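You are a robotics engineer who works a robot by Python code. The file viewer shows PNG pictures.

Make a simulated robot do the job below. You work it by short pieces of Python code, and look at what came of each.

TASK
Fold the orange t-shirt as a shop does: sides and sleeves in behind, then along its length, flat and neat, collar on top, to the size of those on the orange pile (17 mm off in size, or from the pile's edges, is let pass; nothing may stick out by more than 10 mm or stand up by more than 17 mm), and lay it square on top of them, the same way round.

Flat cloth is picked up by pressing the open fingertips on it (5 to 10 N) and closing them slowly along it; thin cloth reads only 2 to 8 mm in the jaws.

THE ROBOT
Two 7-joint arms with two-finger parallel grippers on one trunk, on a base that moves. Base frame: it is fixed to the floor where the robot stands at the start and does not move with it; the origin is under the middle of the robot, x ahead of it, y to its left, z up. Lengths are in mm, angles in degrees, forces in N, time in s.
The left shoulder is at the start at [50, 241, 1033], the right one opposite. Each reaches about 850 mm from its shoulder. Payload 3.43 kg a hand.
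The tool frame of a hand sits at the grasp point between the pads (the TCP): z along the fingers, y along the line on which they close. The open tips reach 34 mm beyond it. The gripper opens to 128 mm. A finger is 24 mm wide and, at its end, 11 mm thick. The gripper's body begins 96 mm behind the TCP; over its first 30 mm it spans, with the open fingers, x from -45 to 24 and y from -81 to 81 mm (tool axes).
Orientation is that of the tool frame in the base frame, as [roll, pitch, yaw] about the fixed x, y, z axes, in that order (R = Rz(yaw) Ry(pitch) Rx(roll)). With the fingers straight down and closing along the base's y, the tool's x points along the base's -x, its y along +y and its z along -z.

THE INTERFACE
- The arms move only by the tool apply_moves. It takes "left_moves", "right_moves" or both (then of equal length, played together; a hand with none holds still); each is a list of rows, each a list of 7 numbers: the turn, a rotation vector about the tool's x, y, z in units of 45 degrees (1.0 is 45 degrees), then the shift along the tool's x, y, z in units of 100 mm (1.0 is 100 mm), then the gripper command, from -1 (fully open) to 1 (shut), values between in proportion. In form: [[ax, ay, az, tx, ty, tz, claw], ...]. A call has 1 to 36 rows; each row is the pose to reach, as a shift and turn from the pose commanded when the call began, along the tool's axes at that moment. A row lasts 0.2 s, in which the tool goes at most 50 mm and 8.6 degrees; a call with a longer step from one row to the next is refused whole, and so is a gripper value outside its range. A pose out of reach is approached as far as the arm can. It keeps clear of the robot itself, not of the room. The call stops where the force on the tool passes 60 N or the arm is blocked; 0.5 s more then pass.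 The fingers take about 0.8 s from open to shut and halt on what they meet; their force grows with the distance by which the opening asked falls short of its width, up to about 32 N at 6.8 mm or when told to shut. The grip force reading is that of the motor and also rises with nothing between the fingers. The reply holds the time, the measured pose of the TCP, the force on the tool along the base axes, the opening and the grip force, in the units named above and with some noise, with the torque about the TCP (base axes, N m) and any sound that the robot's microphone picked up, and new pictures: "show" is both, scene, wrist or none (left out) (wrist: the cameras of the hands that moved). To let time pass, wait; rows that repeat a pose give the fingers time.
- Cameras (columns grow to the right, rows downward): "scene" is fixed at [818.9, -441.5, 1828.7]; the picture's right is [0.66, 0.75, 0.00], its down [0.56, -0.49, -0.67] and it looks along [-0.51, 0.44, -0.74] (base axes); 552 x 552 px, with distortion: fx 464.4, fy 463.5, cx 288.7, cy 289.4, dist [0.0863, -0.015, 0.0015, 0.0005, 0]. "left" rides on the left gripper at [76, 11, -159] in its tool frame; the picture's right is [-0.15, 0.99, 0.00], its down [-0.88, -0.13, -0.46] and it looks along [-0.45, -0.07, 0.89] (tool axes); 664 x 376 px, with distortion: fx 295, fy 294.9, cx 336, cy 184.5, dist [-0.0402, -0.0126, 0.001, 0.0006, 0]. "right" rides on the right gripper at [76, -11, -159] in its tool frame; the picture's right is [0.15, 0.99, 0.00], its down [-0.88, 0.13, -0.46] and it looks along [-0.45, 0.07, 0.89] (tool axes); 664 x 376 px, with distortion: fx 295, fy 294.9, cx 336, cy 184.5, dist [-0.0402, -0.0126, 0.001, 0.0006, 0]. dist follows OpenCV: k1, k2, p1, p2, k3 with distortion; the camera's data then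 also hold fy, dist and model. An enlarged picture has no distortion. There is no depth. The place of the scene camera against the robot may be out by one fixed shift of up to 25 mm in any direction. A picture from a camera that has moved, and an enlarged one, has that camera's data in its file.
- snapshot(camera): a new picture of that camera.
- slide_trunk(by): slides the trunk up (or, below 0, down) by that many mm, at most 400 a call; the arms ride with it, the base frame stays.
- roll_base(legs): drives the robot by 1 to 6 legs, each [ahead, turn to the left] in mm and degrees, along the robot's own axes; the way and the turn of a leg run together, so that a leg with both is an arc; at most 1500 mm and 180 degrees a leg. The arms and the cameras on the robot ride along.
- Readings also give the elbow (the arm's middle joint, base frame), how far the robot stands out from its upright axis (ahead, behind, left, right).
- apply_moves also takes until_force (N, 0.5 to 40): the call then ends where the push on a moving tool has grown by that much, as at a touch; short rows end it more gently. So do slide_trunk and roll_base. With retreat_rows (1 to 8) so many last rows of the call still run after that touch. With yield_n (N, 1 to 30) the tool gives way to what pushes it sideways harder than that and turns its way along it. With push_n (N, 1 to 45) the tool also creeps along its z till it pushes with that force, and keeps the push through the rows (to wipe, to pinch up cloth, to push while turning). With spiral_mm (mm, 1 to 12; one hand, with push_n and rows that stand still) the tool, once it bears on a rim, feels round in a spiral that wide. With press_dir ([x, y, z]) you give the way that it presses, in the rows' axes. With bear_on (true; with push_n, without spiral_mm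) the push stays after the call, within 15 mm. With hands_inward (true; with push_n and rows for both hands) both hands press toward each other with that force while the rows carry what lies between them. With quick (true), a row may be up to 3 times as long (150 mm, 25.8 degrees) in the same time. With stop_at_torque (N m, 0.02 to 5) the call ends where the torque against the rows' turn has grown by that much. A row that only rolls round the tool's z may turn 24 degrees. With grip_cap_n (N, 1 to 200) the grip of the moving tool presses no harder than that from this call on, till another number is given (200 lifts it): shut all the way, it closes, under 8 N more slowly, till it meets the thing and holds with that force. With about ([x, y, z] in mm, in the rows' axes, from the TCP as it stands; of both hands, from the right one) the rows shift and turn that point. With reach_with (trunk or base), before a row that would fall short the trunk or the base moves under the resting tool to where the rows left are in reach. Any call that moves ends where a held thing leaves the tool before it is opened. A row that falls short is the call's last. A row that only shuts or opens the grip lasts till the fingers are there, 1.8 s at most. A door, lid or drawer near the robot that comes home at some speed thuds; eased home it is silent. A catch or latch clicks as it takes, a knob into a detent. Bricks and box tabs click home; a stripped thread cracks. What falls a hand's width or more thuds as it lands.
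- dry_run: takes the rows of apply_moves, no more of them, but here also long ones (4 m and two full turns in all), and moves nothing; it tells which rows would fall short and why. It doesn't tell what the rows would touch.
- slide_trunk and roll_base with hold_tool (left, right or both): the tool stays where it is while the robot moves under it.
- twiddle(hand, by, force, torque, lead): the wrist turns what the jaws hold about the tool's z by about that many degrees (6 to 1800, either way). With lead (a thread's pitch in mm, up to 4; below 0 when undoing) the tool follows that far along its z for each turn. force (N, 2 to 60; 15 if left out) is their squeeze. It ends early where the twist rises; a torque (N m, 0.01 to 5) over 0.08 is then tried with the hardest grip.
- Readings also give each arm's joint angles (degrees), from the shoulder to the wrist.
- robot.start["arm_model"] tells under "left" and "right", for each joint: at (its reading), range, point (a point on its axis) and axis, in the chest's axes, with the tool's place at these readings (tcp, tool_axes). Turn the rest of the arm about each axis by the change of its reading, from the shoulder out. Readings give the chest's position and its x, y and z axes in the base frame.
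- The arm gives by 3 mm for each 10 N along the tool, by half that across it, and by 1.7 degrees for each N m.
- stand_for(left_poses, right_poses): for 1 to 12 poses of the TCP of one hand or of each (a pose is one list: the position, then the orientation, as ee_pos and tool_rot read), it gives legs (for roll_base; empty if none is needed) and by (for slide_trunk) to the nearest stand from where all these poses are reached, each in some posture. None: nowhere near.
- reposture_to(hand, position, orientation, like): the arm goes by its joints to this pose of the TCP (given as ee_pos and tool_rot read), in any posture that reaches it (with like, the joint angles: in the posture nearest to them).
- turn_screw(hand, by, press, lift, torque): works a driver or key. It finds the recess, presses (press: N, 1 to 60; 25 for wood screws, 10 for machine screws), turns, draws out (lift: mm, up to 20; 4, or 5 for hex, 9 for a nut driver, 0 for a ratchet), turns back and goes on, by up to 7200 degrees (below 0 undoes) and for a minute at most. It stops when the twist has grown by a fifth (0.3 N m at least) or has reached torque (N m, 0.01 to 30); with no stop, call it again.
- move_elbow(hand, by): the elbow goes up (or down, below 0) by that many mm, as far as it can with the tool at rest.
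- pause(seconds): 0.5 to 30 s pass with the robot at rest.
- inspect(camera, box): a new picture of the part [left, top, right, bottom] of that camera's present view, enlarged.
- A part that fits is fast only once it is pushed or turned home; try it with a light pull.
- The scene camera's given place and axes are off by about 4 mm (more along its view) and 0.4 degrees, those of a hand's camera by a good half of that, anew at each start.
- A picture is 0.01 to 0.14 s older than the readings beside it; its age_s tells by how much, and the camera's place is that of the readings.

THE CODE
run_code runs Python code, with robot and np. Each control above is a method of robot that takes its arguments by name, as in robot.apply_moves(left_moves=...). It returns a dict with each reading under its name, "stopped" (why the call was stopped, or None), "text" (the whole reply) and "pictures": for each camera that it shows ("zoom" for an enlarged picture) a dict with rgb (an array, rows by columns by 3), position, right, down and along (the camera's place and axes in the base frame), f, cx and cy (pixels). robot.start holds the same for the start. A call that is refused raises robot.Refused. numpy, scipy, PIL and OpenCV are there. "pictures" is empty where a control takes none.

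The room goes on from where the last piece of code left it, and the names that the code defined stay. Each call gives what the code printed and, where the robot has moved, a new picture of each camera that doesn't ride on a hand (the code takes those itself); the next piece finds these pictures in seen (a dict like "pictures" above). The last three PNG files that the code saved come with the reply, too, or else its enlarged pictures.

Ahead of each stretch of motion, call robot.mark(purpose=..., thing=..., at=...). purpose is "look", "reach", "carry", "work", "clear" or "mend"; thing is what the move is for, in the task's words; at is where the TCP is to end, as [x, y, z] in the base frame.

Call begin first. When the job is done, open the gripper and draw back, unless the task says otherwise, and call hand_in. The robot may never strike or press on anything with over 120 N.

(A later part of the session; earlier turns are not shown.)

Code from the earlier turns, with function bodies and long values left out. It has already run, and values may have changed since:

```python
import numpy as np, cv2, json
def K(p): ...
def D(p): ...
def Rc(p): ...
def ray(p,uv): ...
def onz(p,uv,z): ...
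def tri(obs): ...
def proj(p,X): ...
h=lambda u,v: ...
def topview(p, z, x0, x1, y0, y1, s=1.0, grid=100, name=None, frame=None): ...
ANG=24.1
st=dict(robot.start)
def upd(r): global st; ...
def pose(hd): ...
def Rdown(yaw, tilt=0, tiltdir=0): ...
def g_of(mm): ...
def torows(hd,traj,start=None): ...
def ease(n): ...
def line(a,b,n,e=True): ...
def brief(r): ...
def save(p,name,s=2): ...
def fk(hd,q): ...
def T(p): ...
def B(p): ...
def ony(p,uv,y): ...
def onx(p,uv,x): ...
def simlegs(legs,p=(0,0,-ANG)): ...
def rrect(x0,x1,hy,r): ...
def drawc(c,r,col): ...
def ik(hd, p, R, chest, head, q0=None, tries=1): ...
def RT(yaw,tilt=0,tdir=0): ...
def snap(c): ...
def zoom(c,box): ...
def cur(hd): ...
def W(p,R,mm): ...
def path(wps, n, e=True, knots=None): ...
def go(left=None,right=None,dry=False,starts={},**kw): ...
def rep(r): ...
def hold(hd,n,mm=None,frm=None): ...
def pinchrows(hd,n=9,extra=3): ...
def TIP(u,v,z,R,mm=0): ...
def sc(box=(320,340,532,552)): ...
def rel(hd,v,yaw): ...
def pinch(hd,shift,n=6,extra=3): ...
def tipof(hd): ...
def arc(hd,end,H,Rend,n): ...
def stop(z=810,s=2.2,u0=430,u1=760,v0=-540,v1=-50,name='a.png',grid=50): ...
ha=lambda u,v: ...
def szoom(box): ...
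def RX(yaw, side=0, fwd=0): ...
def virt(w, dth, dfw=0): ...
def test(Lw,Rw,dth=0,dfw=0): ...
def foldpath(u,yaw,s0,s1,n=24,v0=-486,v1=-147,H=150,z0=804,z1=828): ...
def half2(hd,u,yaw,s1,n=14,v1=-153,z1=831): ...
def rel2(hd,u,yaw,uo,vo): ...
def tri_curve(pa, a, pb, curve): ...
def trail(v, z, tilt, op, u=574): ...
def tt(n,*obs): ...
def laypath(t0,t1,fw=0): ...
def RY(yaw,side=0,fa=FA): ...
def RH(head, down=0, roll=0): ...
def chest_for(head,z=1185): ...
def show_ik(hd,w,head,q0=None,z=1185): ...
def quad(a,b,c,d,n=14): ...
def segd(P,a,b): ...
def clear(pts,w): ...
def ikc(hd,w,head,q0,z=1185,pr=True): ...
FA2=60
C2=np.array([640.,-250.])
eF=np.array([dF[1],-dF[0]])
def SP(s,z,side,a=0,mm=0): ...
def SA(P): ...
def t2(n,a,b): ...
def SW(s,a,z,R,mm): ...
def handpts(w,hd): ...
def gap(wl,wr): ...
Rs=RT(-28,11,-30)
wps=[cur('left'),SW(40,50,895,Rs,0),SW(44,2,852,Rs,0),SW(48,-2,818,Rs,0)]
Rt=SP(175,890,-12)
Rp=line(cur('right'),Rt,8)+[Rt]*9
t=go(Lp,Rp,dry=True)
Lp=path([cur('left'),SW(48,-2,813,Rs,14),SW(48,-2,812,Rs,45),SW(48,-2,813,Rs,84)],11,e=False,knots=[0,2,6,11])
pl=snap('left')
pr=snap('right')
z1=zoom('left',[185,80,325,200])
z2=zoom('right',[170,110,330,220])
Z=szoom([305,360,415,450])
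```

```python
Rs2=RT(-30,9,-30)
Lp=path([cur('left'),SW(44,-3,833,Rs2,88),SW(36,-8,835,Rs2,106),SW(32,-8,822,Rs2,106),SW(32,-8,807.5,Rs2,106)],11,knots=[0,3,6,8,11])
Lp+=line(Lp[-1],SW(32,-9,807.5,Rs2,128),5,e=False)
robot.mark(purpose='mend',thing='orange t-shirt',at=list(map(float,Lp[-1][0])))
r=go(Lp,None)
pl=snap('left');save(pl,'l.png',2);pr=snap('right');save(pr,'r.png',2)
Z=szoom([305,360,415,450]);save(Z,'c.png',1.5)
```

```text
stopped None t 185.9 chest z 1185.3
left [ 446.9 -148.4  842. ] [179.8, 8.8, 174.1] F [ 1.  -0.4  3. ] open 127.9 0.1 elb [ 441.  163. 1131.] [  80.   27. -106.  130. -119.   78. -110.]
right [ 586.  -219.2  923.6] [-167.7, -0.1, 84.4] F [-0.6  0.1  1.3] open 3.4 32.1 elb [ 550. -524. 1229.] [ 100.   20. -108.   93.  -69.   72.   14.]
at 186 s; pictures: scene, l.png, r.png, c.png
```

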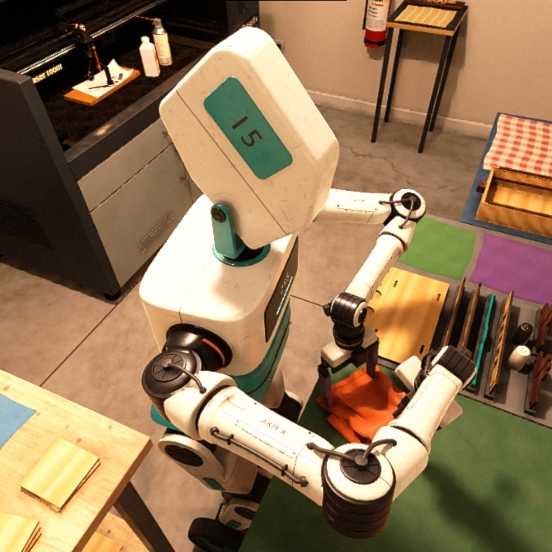

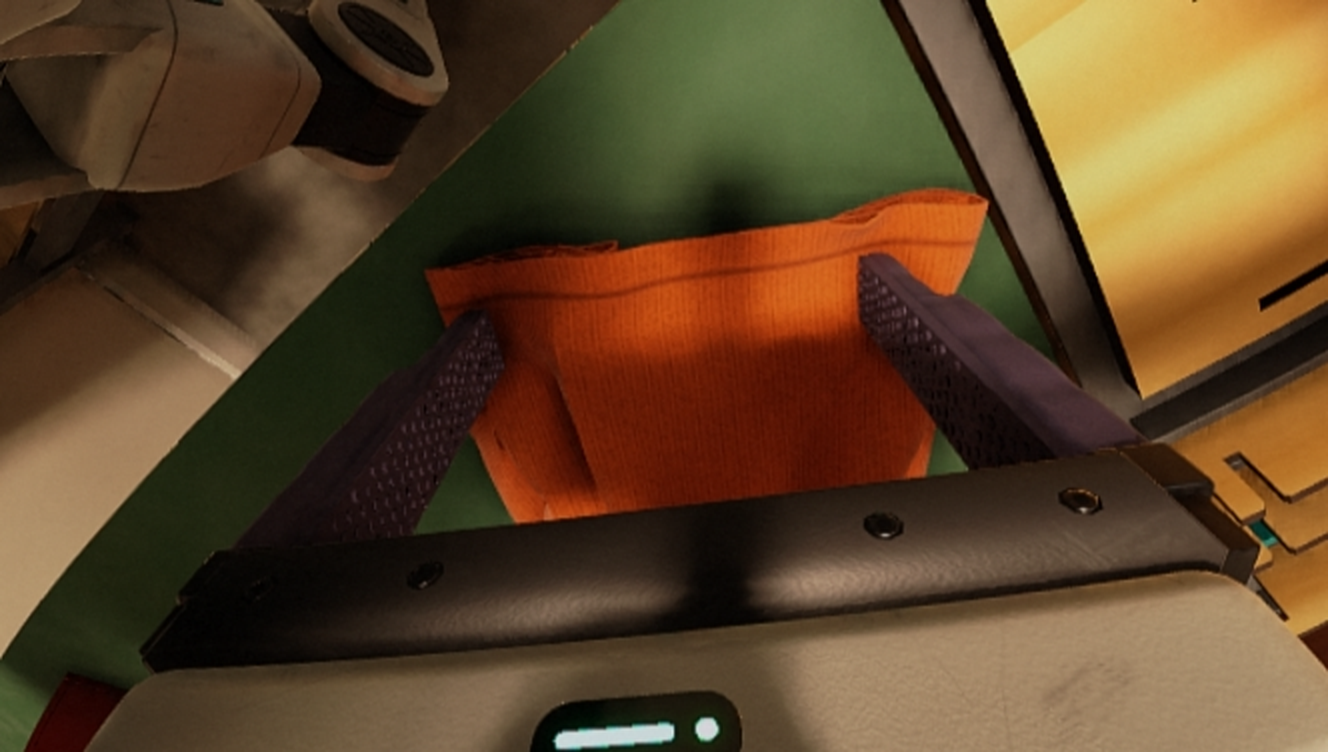

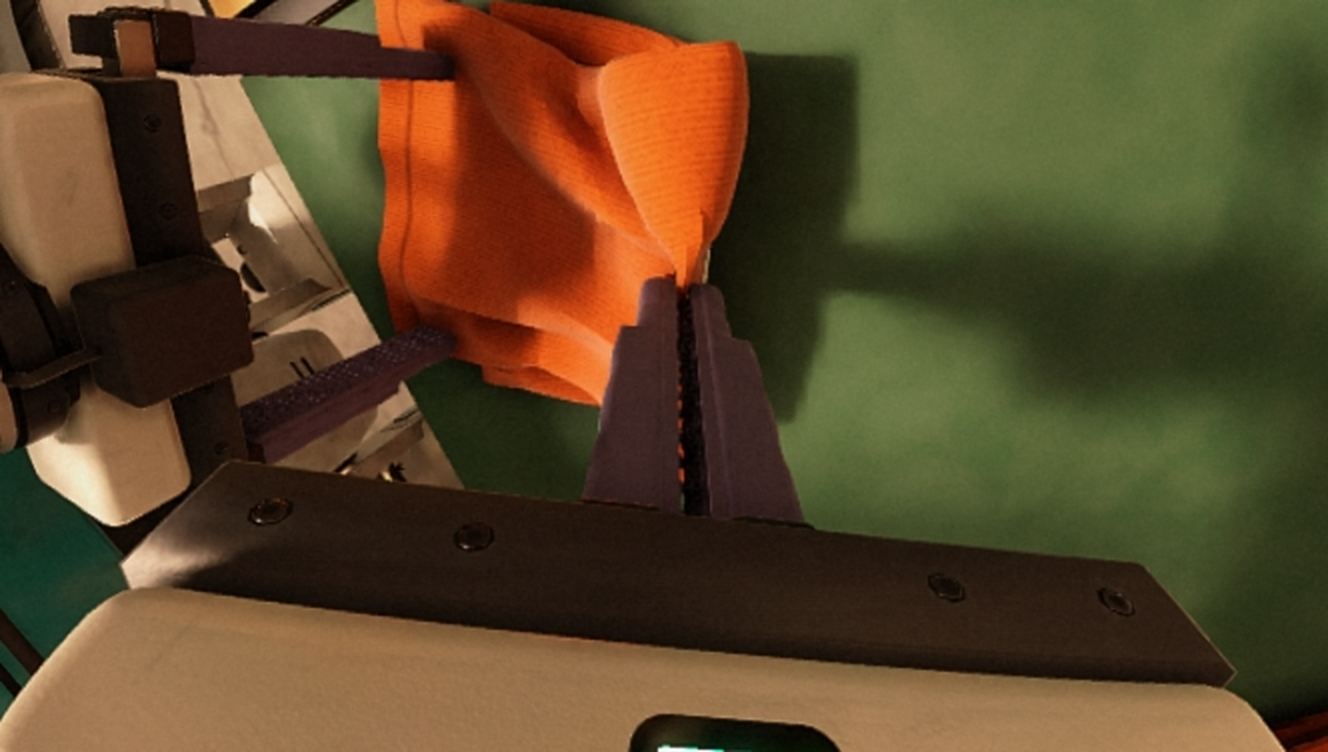

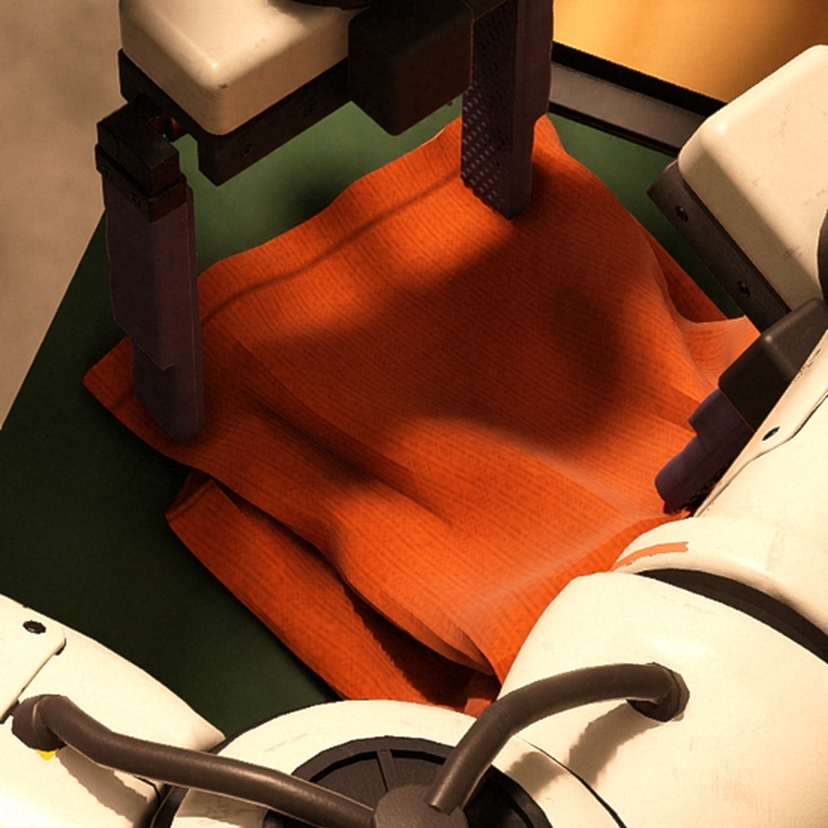

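```python
Rp=[cur('right')]*3+path([cur('right'),SP(207,872,-18),SP(234,843,-25),SP(252,817,-30)],12)
Lw2=SW(45,5,905,RT(-20,9,-30),110)
Lp=path([cur('left'),SW(32,-9,840,Rs2,128),Lw2],9);Lp+=[Lw2]*(len(Rp)-len(Lp))
print(min(gap(a,b) for a,b in zip(Lp,Rp)))
t=go(Lp,Rp,dry=True)
if 'every row' in t:
    robot.mark(purpose='mend',thing='orange t-shirt',at=list(map(float,Rp[-1][0])))
    r=go(Lp,Rp)
    pl=snap('left');save(pl,'l.png',2);pr=snap('right');save(pr,'r.png',2)
    Z=szoom([315,370,445,490]);save(Z,'c.png',1.5)
```

```text
76
every row is in reach
stopped None t 189.2 chest z 1185.3
left [ 464.8 -143.8  937.8] [-178.6, 8.9, -176.1] F [-0.  -1.5  2.7] open 110.0 0.0 elb [ 440.  175. 1184.] [  90.   29.  -93.  132. -100.   84. -105.]
right [ 660.2 -262.   846.5] [-149.9, 0.0, 84.2] F [-2.1  0.8 -0.7] open 3.4 32.2 elb [ 551. -515. 1140.] [  82.   19. -104.   57.  -58.   82.  -20.]
at 189 s; pictures: scene, l.png, r.png, c.png
```

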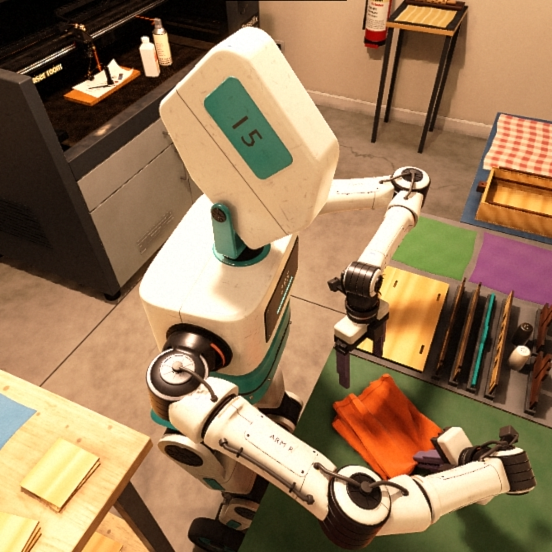

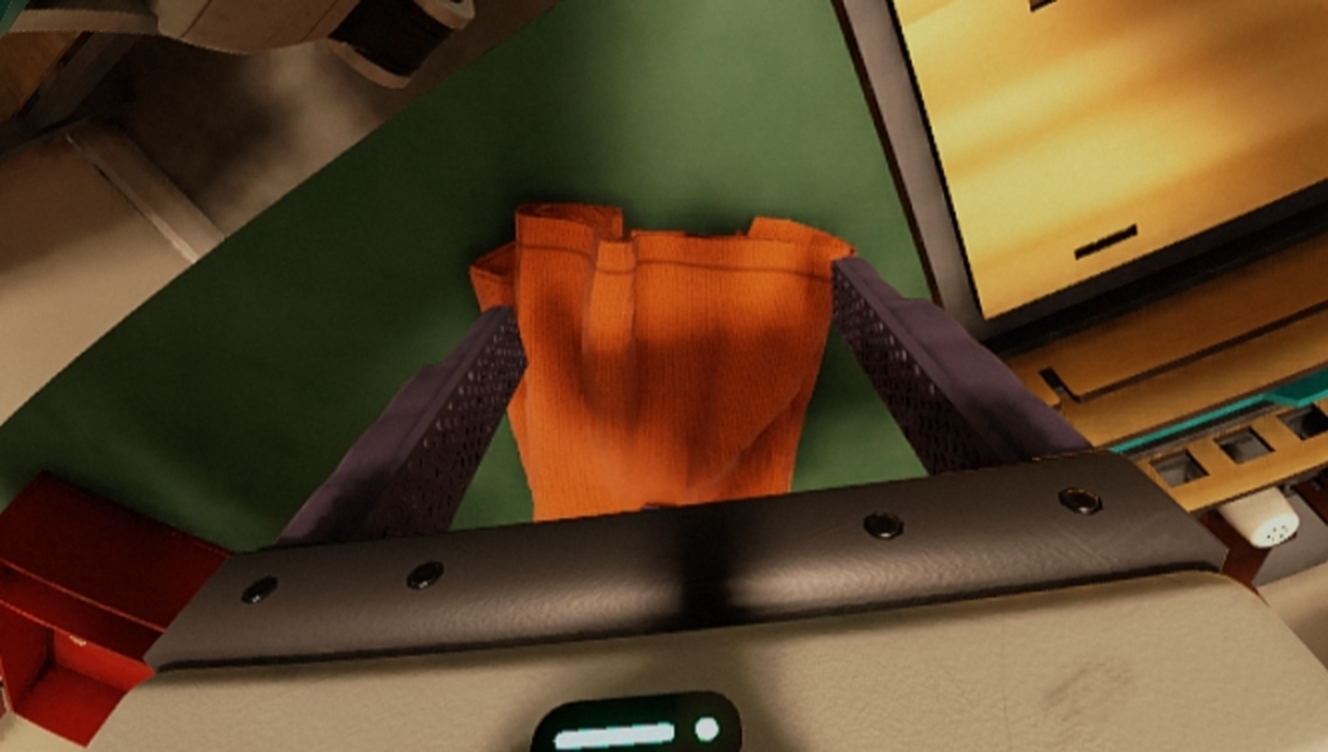

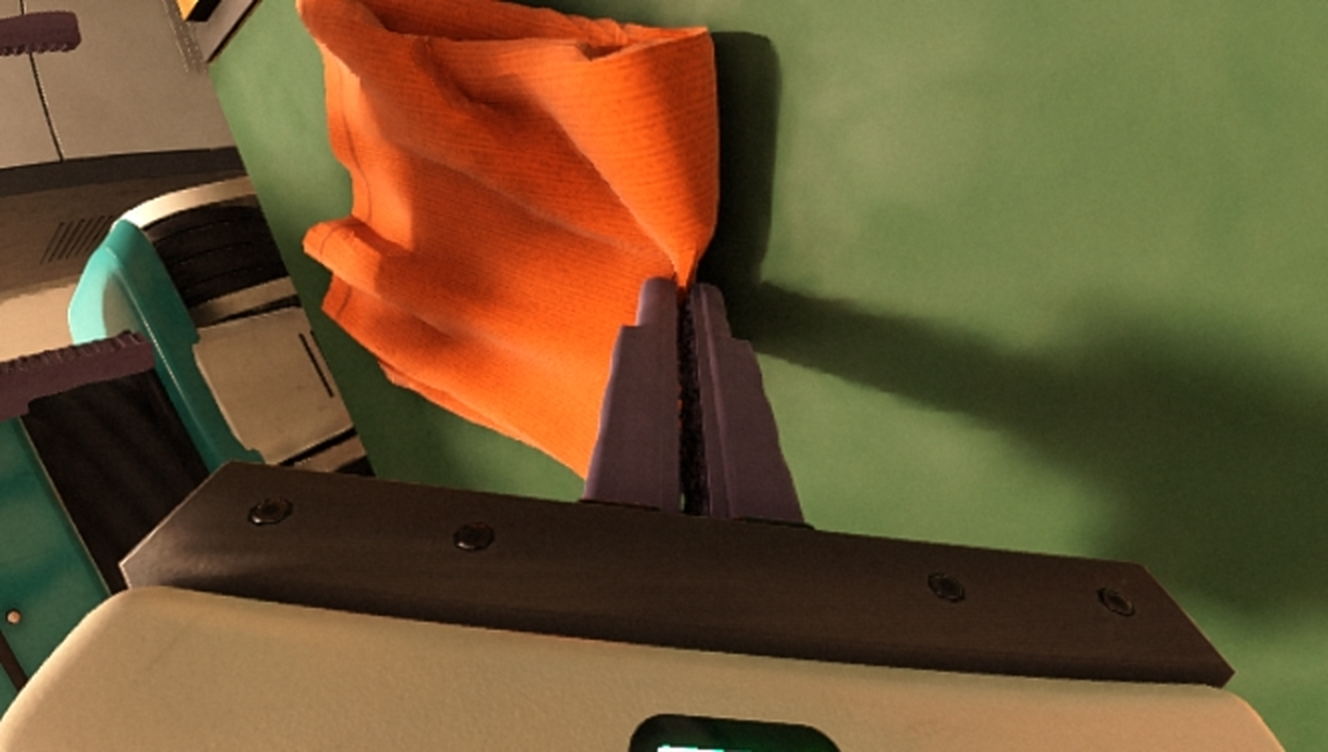

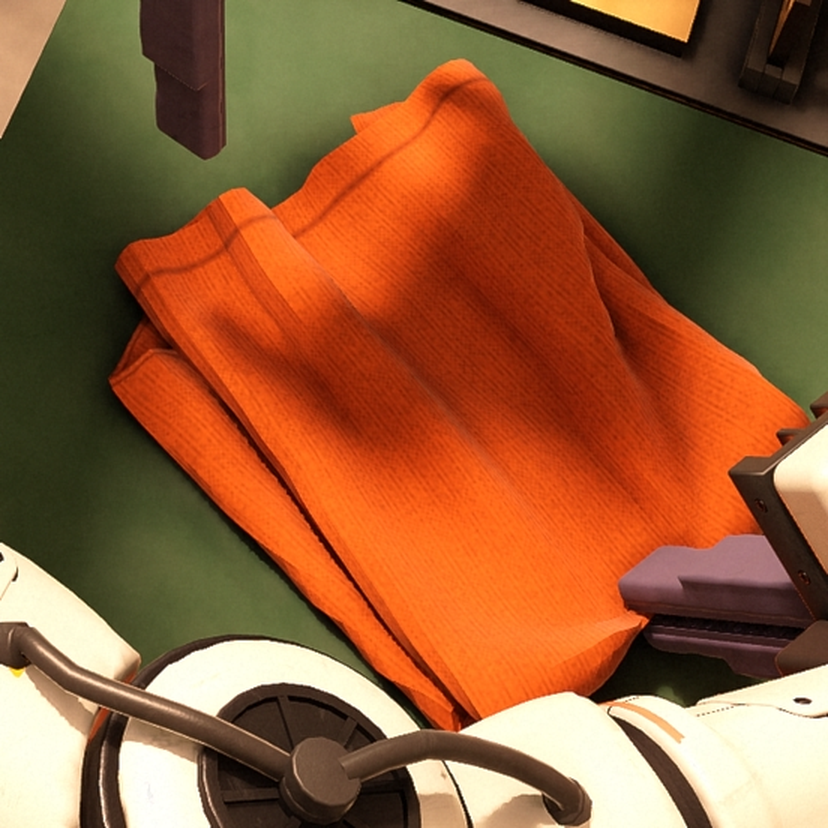

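```python
z1=zoom('left',[220,85,445,270]);save(z1,'a.png',1.7)
z2=zoom('right',[140,0,400,250]);save(z2,'b.png',1.6)
def t3(n,*obs):
    X,e=tri([(p,np.array(a)/s) for p,a,s in obs]);print(n,T(X),'s,a,z',SA(T(X)),np.round(e,1))
t3('hem near',(pl,(517,208),2),(pr,(322,305),2),(Z,(116,266),1.5))
t3('ridge',(pl,(599,243),2),(pr,(304,243),2),(Z,(220,193),1.5))
t3('shoulder near',(pl,(471,269),2),(pr,(390,380),2),(Z,(109,381),1.5))
t3('far flap',(pl,(755,217),2),(Z,(351,116),1.5))
t3('hem far',(pl,(856,251),2),(Z,(472,64),1.5))
for n,a in (('fold far',(709,29)),):
    for z in (815,825,835):print(n,SA(T(onz(pr,h(*a),z))))
```

```text
hem near [ 430.2 -207.   816.6] s,a,z [ 41.8 -67.7 816.6] [1.1 5.2 4.8]
ridge [ 458.5 -175.9  831.4] s,a,z [ 50.8 -26.6 831.4] [2.7 2.7 0.3]
shoulder near [ 445.6 -252.4  808.1] s,a,z [ 77.8 -99.3 808.1] [0.1 0.6 0.6]
far flap [ 490.3 -111.7  810.9] s,a,z [ 46.2  44.9 810.9] [0.8 0.8]
hem far [526.4 -74.8 818.6] s,a,z [ 59.   94.9 818.6] [1. 1.]
fold far [247.   89.6 815. ]
fold far [252.2  88.9 825. ]
fold far [257.4  88.2 835. ]
at 189 s; pictures: a.png, b.png
```

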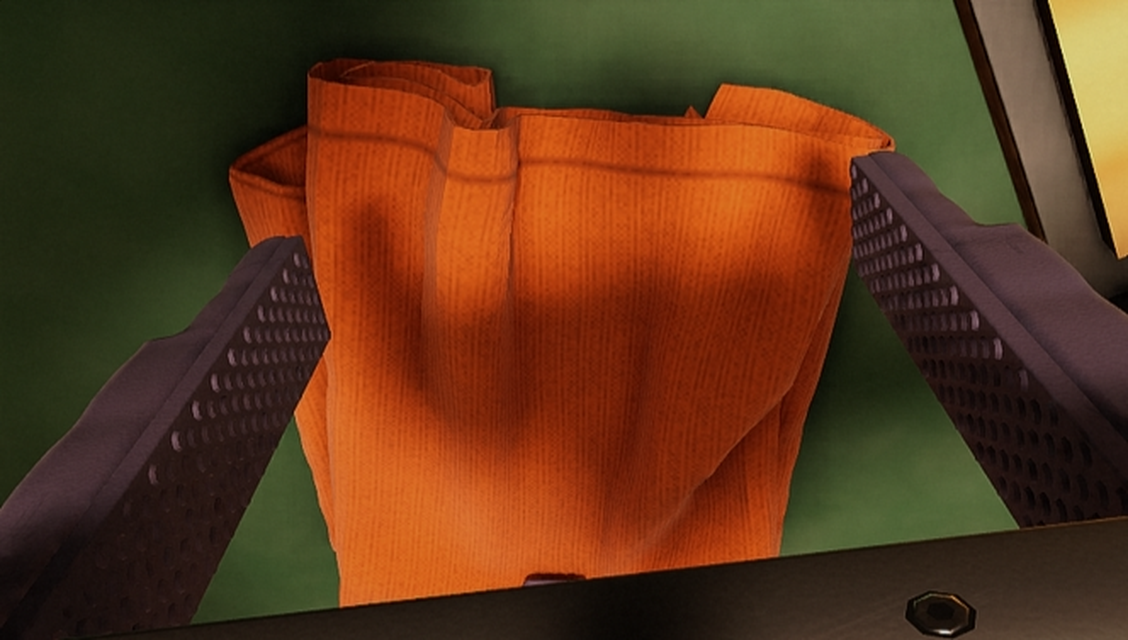

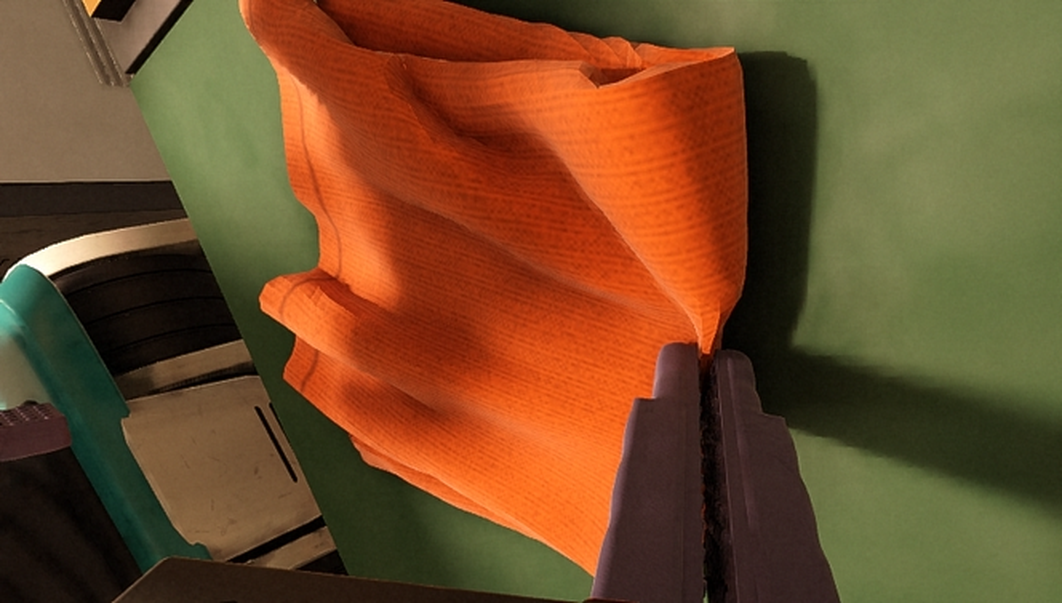

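```python
Rp=line(cur('right'),SP(254,819,-30,0,24),4,e=False)
Rp+=path([Rp[-1],SP(280,826,-30,0,26),SP(305,865,-26,-20,30),SP(305,915,-18,-70,40)],11)
t=go(None,Rp,dry=True)
if 'every row' in t:
    robot.mark(purpose='clear',thing='orange t-shirt',at=list(map(float,Rp[-1][0])))
    r=go(None,Rp)
    pl=snap('left');save(pl,'l.png',2);pr=snap('right');save(pr,'r.png',2)
    Z=szoom([315,370,455,500]);save(Z,'c.png',1.5)
```

```text
every row is in reach
stopped None t 192.9 chest z 1185.3
left [ 464.8 -143.7  937.8] [-178.6, 8.9, -176.1] F [-0.1 -1.5  2.7] open 110.0 0.1 elb [ 439.  175. 1184.] [  90.   30.  -93.  132. -100.   84. -105.]
right [ 666.6 -345.5  947. ] [-162.1, 0.1, 83.8] F [ 0.1  2.8 -2.8] open 38.8 0.0 elb [ 529. -601. 1214.] [  97.   35. -104.   80.  -65.   84.  -11.]
at 193 s; pictures: scene, l.png, r.png, c.png
```

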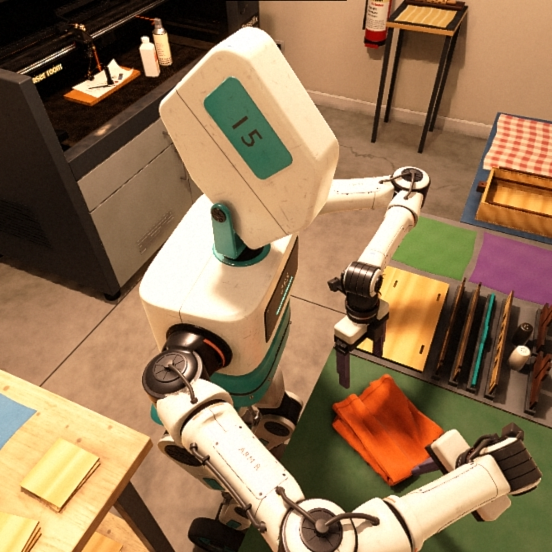

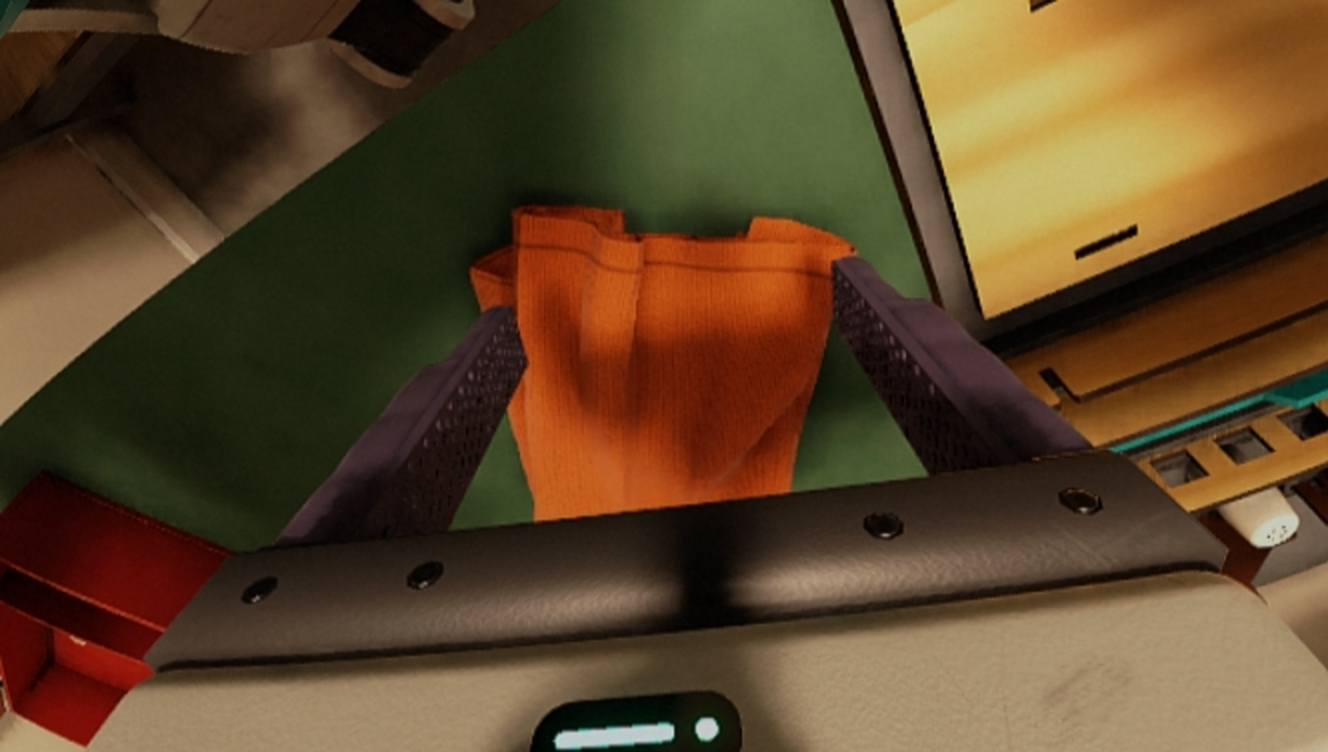

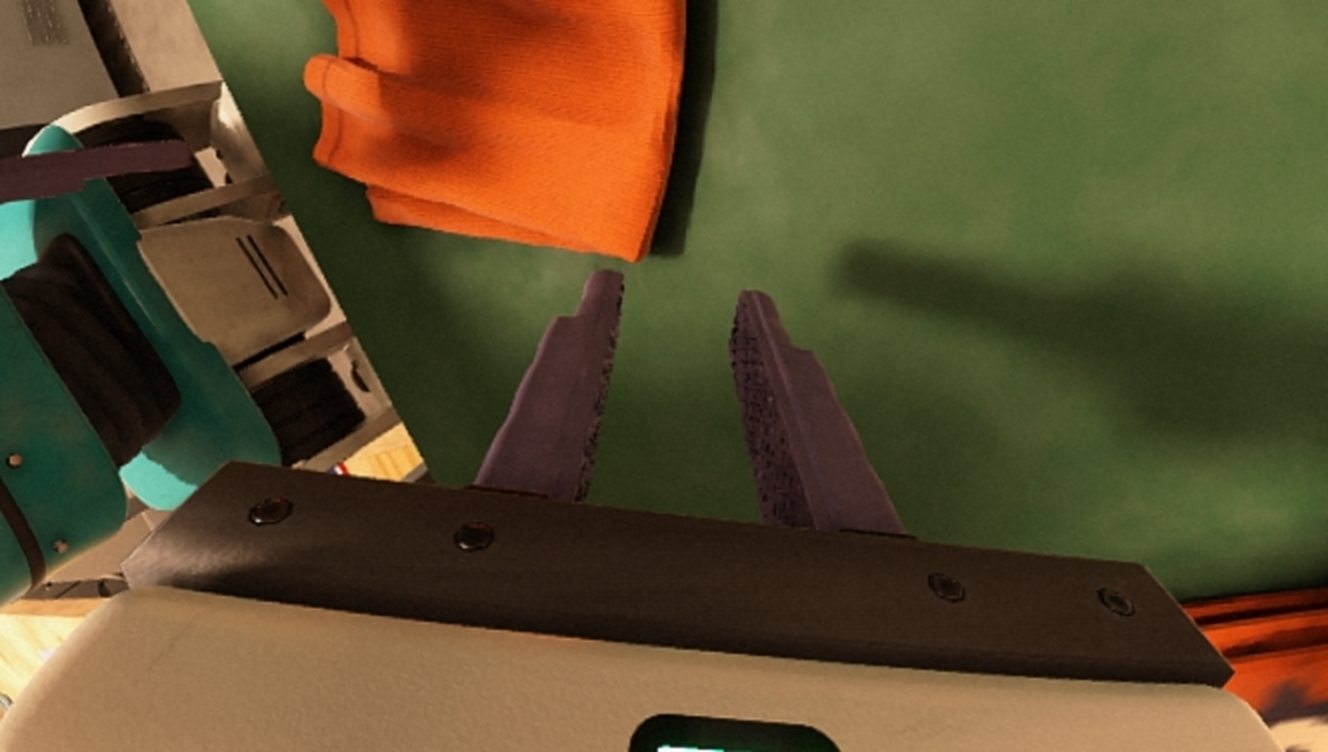

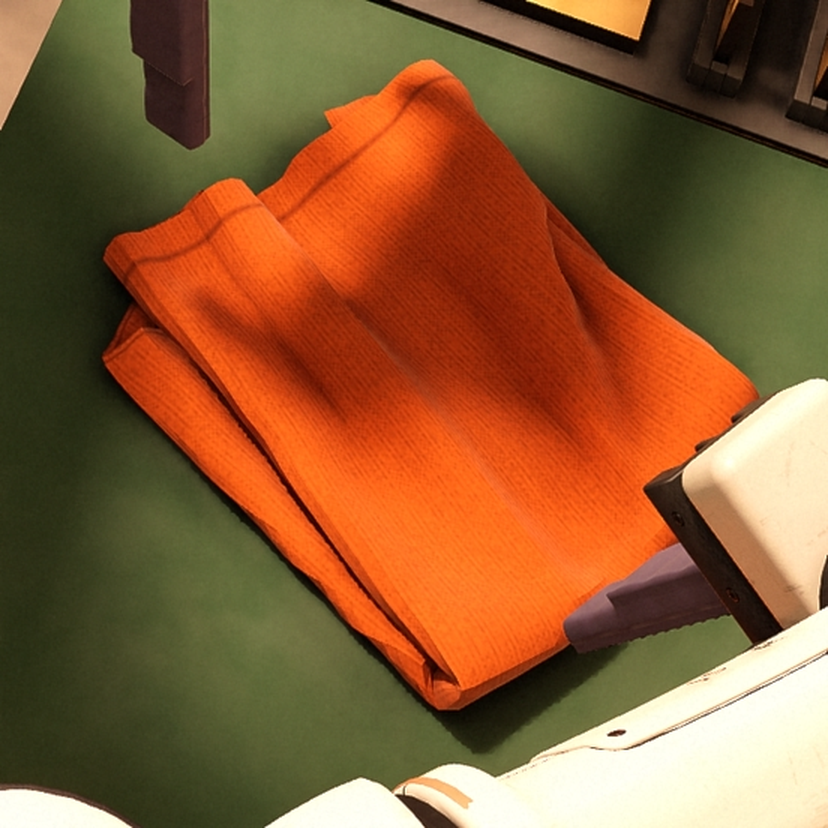

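```python
# frame with x along s (toward the fold), y along a
o2=B([*(C2-245*eF),0]);SF=(o2[:2],ANG+FA2-90)
z2=zoom('right',[145,0,360,145]);save(z2,'r.png',1.6)
t3('fold near',(pr,(637,261),2),(Z,(447,710),1.5))
t3('hem near',(pl,(513,209),2),(pr,(314,157),2),(Z,(105,256),1.5))
t3('shoulder near',(pl,(471,269),2),(pr,(375,219),2),(Z,(103,359),1.5))
topview(Z,815,20,300,-130,130,3.2,grid=20,frame=SF,name='a.png')
topview(pl,815,20,300,-130,130,3.2,grid=20,frame=SF,name='b.png');
```

```text
fold near [ 607.  -329.5  815.2] s,a,z [256.2 -85.3 815.2] [0.6 0.6]
hem near [ 430.3 -210.2  813.5] s,a,z [ 43.5 -70.4 813.5] [1.3 4.3 3.7]
shoulder near [ 446.  -252.8  807.8] s,a,z [ 78.4 -99.4 807.8] [0.3 0.3 0.4]
at 193 s; pictures: r.png, a.png, b.png
```

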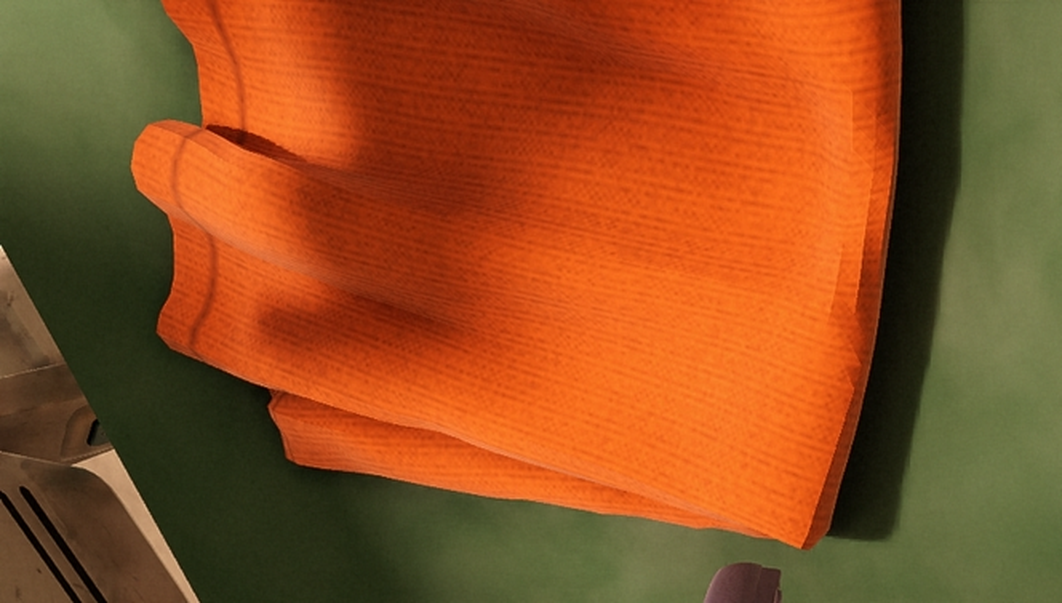

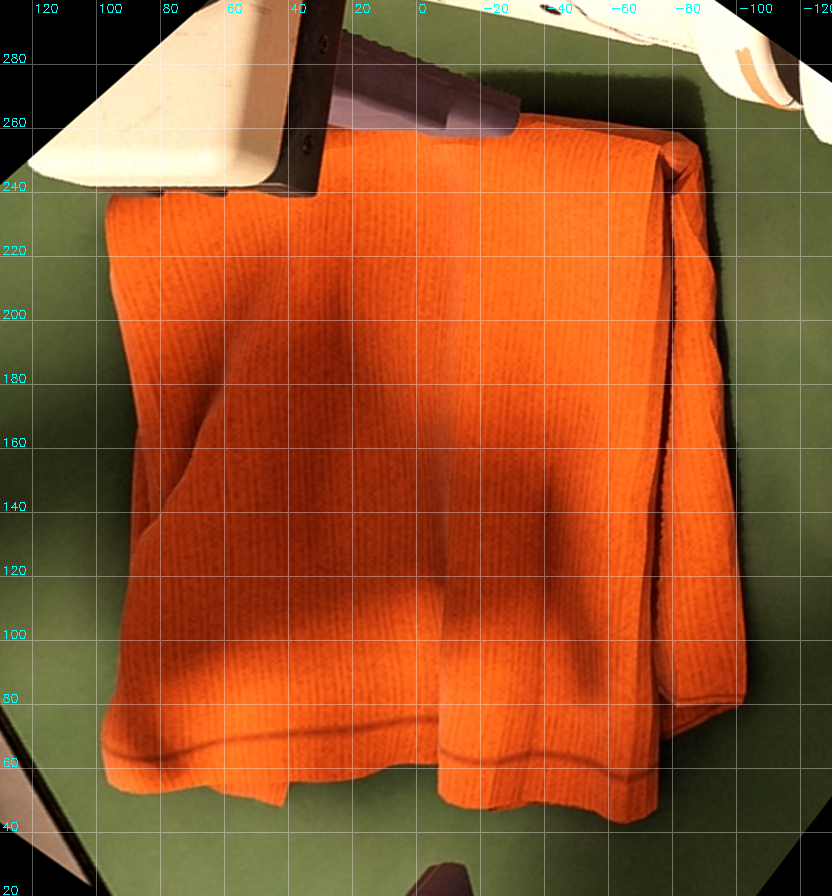

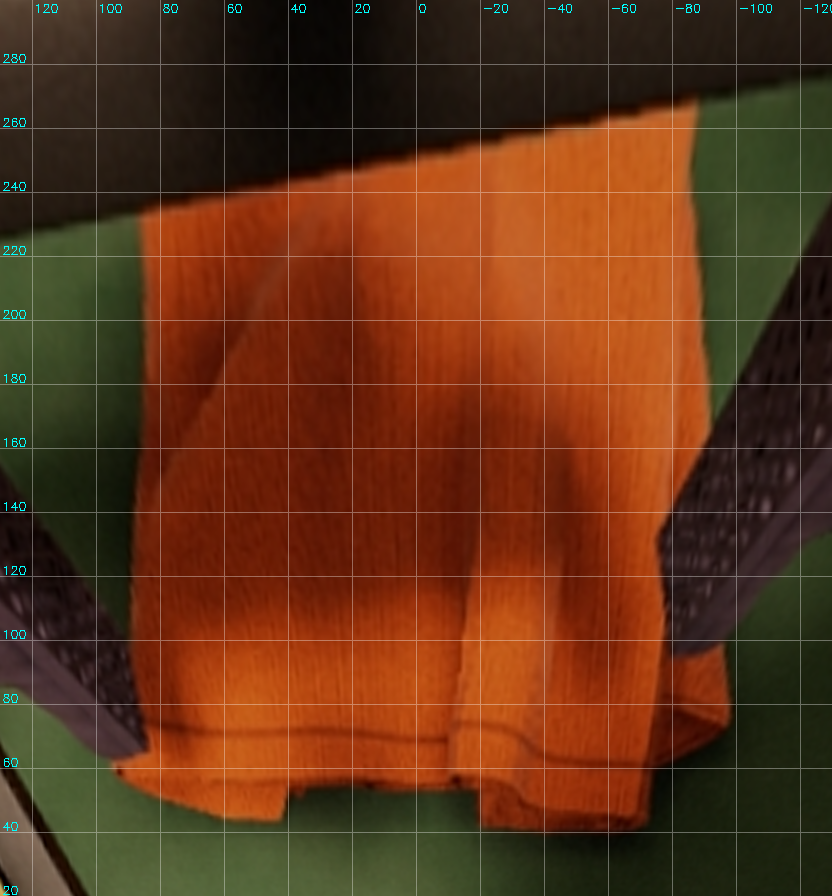

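```python
Rs3=RT(-30,5,-30)
Lp=path([cur('left'),SW(60,0,845,Rs3,99),SW(62,0,810,Rs3,99)],8)
Lp+=line(Lp[-1],SW(64,-18,809.5,Rs3,116),6,e=True)
t=go(Lp,None,dry=True)
if 'every row' in t:
    robot.mark(purpose='mend',thing='orange t-shirt',at=list(map(float,Lp[-1][0])))
    r=go(Lp,None)
    pl=snap('left');save(pl,'l.png',2)
    Z=szoom([315,370,455,500]);save(Z,'c.png',1.5)
    topview(Z,815,20,300,-130,130,3.2,grid=20,frame=SF,name='a.png')
```

```text
every row is in reach
stopped None t 196.8 chest z 1185.3
left [ 471.3 -173.4  844.1] [-179.7, 5.0, 174.2] F [ 0.3 -0.9  1.9] open 114.1 0.2 elb [ 457.  134. 1131.] [  80.   21. -102.  121. -111.   79. -115.]
right [ 666.4 -345.6  947.2] [-161.9, 0.2, 83.9] F [ 0.2  2.2 -3.1] open 38.8 0.0 elb [ 529. -601. 1214.] [  97.   35. -104.   80.  -64.   85.  -11.]
at 197 s; pictures: scene, l.png, c.png, a.png
```

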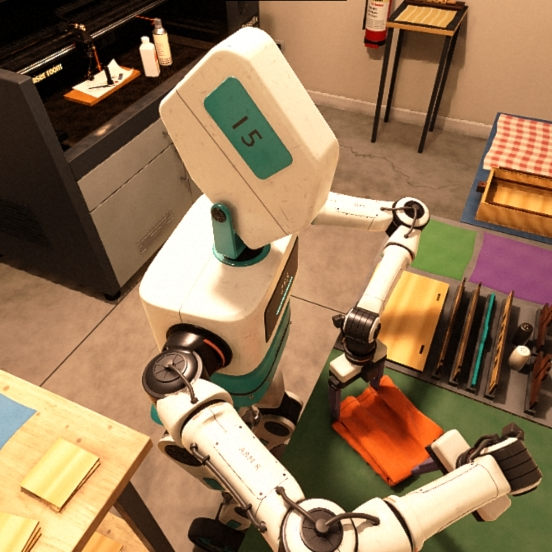

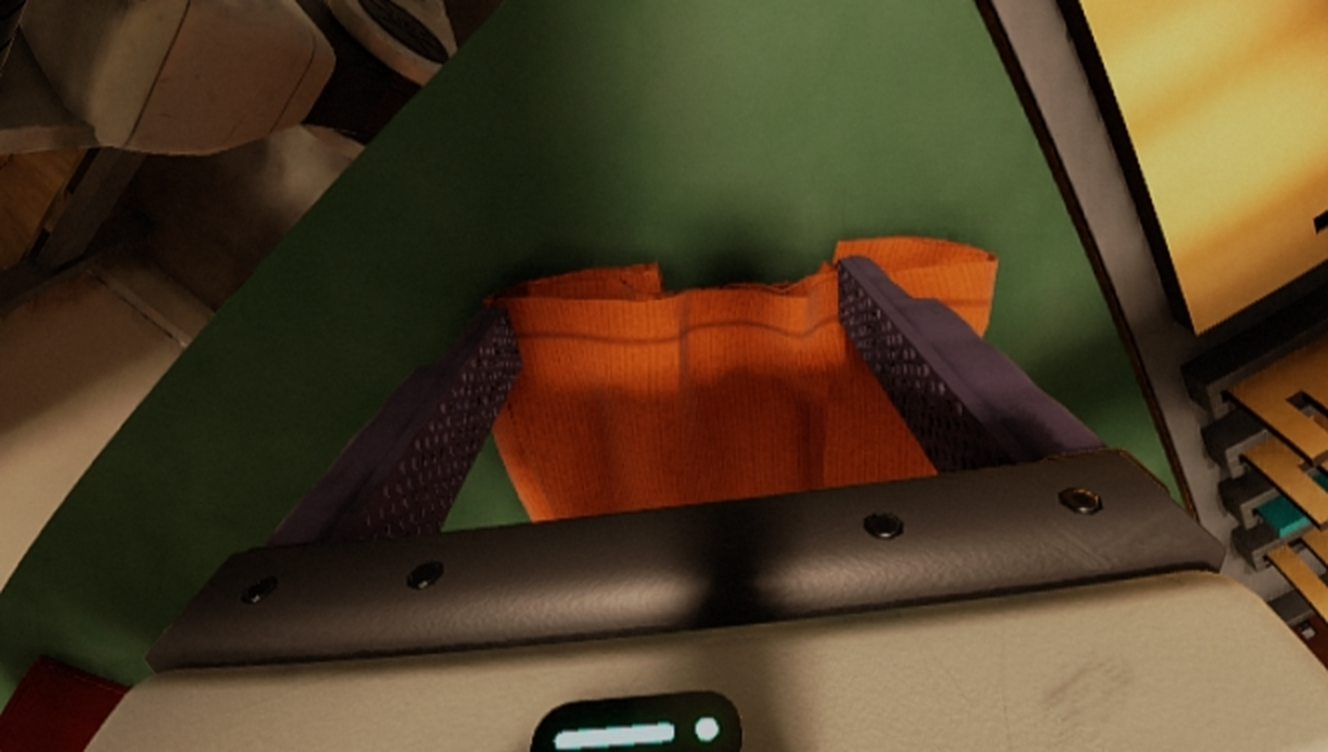

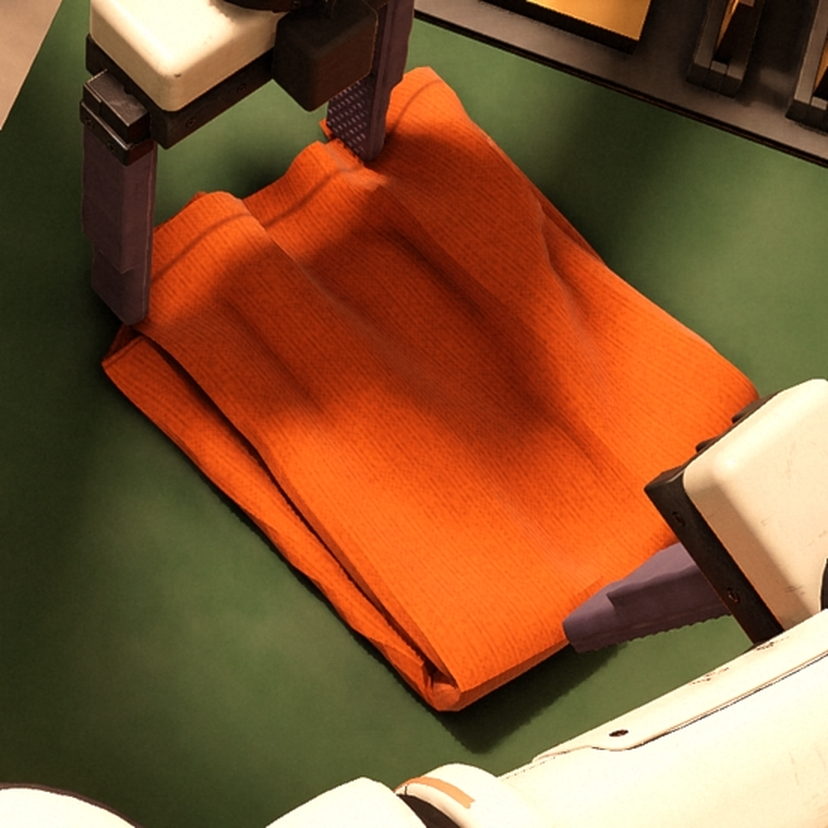

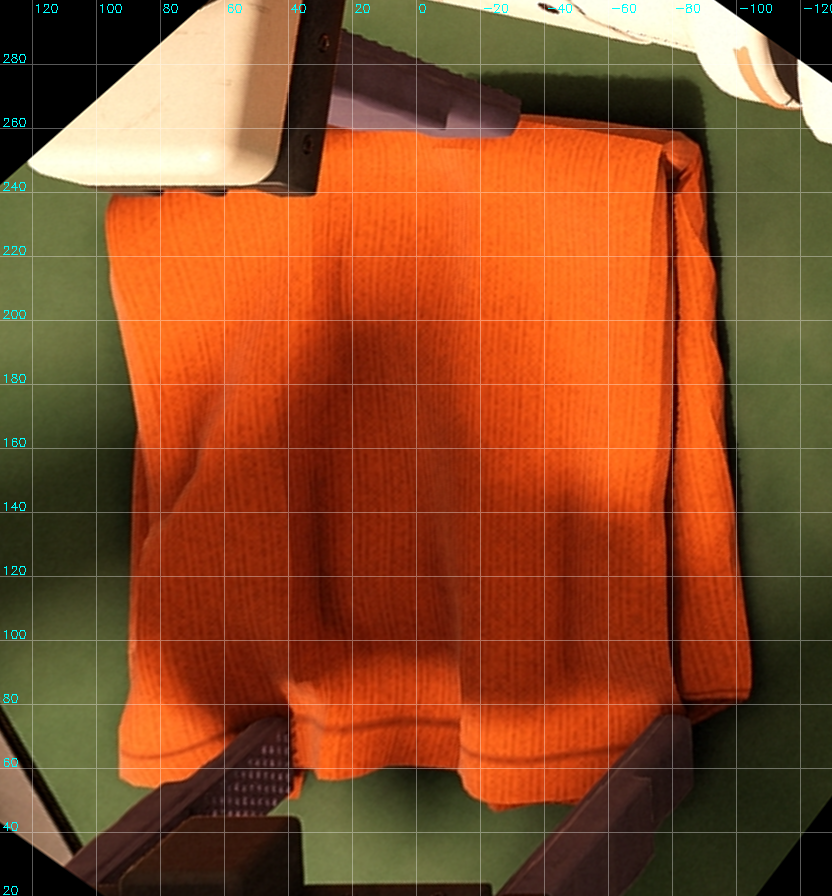

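```python
Rs4=RT(-31,6,-30);Rs5=RT(-27,6,-30)
Lp=path([cur('left'),SW(72,-15,838,Rs3,116),SW(150,-4,850,Rs4,114),SW(197,0,836,Rs4,112),SW(200,0,811,Rs4,112)],14)
Lp+=line(Lp[-1],SW(218,0,811,Rs5,112),5)
Rw1=SW(320,-150,930,RH(FA2+10,40),60)
Rp=line(cur('right'),Rw1,12);Rp+=[Rw1]*(len(Lp)-len(Rp))
print(min(gap(a,b) for a,b in zip(Lp,Rp)))
q=st['right_joint angles']
for w in Rp[2:12:3]:q=ikc('right',w,7.7,q)
t=go(Lp,Rp,dry=True)
```

```text
76
  q [  97.   47. -102.   92.  -68.   75.  -12.] err 0.0 sh [ 244. -476. 1185.] elb [ 496. -656. 1209.] wr [ 692. -431. 1172.] {'lid': 134, 'box': 243, 'wood': 272, 'table': 210}
  q [  95.   63. -101.  107.  -72.   62.  -19.] err 0.0 sh [ 244. -476. 1185.] elb [ 435. -721. 1195.] wr [ 638. -502. 1159.] {'lid': 98, 'box': 197, 'wood': 272, 'table': 202}
  q [  90.   79. -101.  115.  -68.   47.  -35.] err 0.0 sh [ 244. -476. 1185.] elb [ 364. -763. 1182.] wr [ 589. -570. 1131.] {'lid': 79, 'box': 153, 'wood': 272, 'table': 190}
  q [  87.   87. -102.  117.  -57.   38.  -56.] err 0.0 sh [ 244. -476. 1185.] elb [ 320. -777. 1179.] wr [ 559. -612. 1104.] {'lid': 66, 'box': 126, 'wood': 272, 'table': 180}
every row is in reach
at 197 s; pictures: scene
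```

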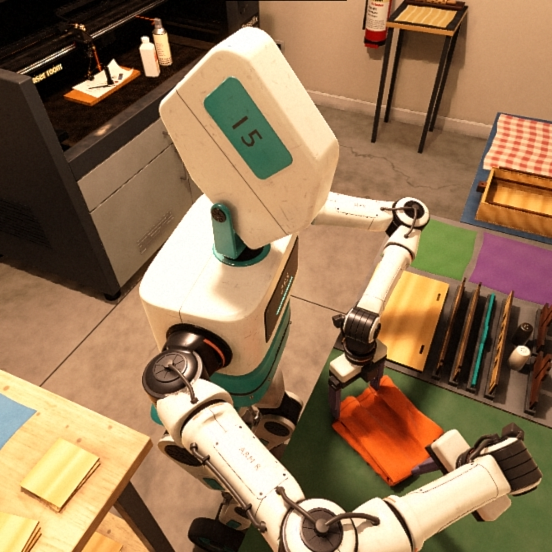

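```python
Rw1=SW(325,-125,930,RH(FA2+15,45),60)
Rp=line(cur('right'),Rw1,12);Rp+=[Rw1]*(len(Lp)-len(Rp))
print(min(gap(a,b) for a,b in zip(Lp,Rp)))
t=go(Lp,Rp,dry=True)
if 'every row' in t:
    robot.mark(purpose='work',thing='orange t-shirt',at=list(map(float,Lp[-1][0])))
    r=go(Lp,Rp)
    pl=snap('left');save(pl,'l.png',2);pr=snap('right');save(pr,'r.png',2)
    Z=szoom([315,370,455,500])
    topview(Z,815,20,300,-130,130,3.2,grid=20,frame=SF,name='a.png')
```

```text
58
every row is in reach
stopped None t 201.0 chest z 1185.1
left [ 613.2 -234.8  845.1] [-179.9, 6.0, 177.1] F [0.1 0.8 5.4] open 111.1 0.3 elb [ 482.   52. 1132.] [  81.    5.  -98.   84. -103.   76. -134.]
right [ 640.7 -421.6  954.9] [179.6, -44.8, 99.3] F [ 0.6  1.3 -2. ] open 58.8 0.1 elb [ 363. -763. 1178.] [ 87.  79. -98. 113. -62.  45. -50.]
at 201 s; pictures: scene, l.png, r.png, a.png
```

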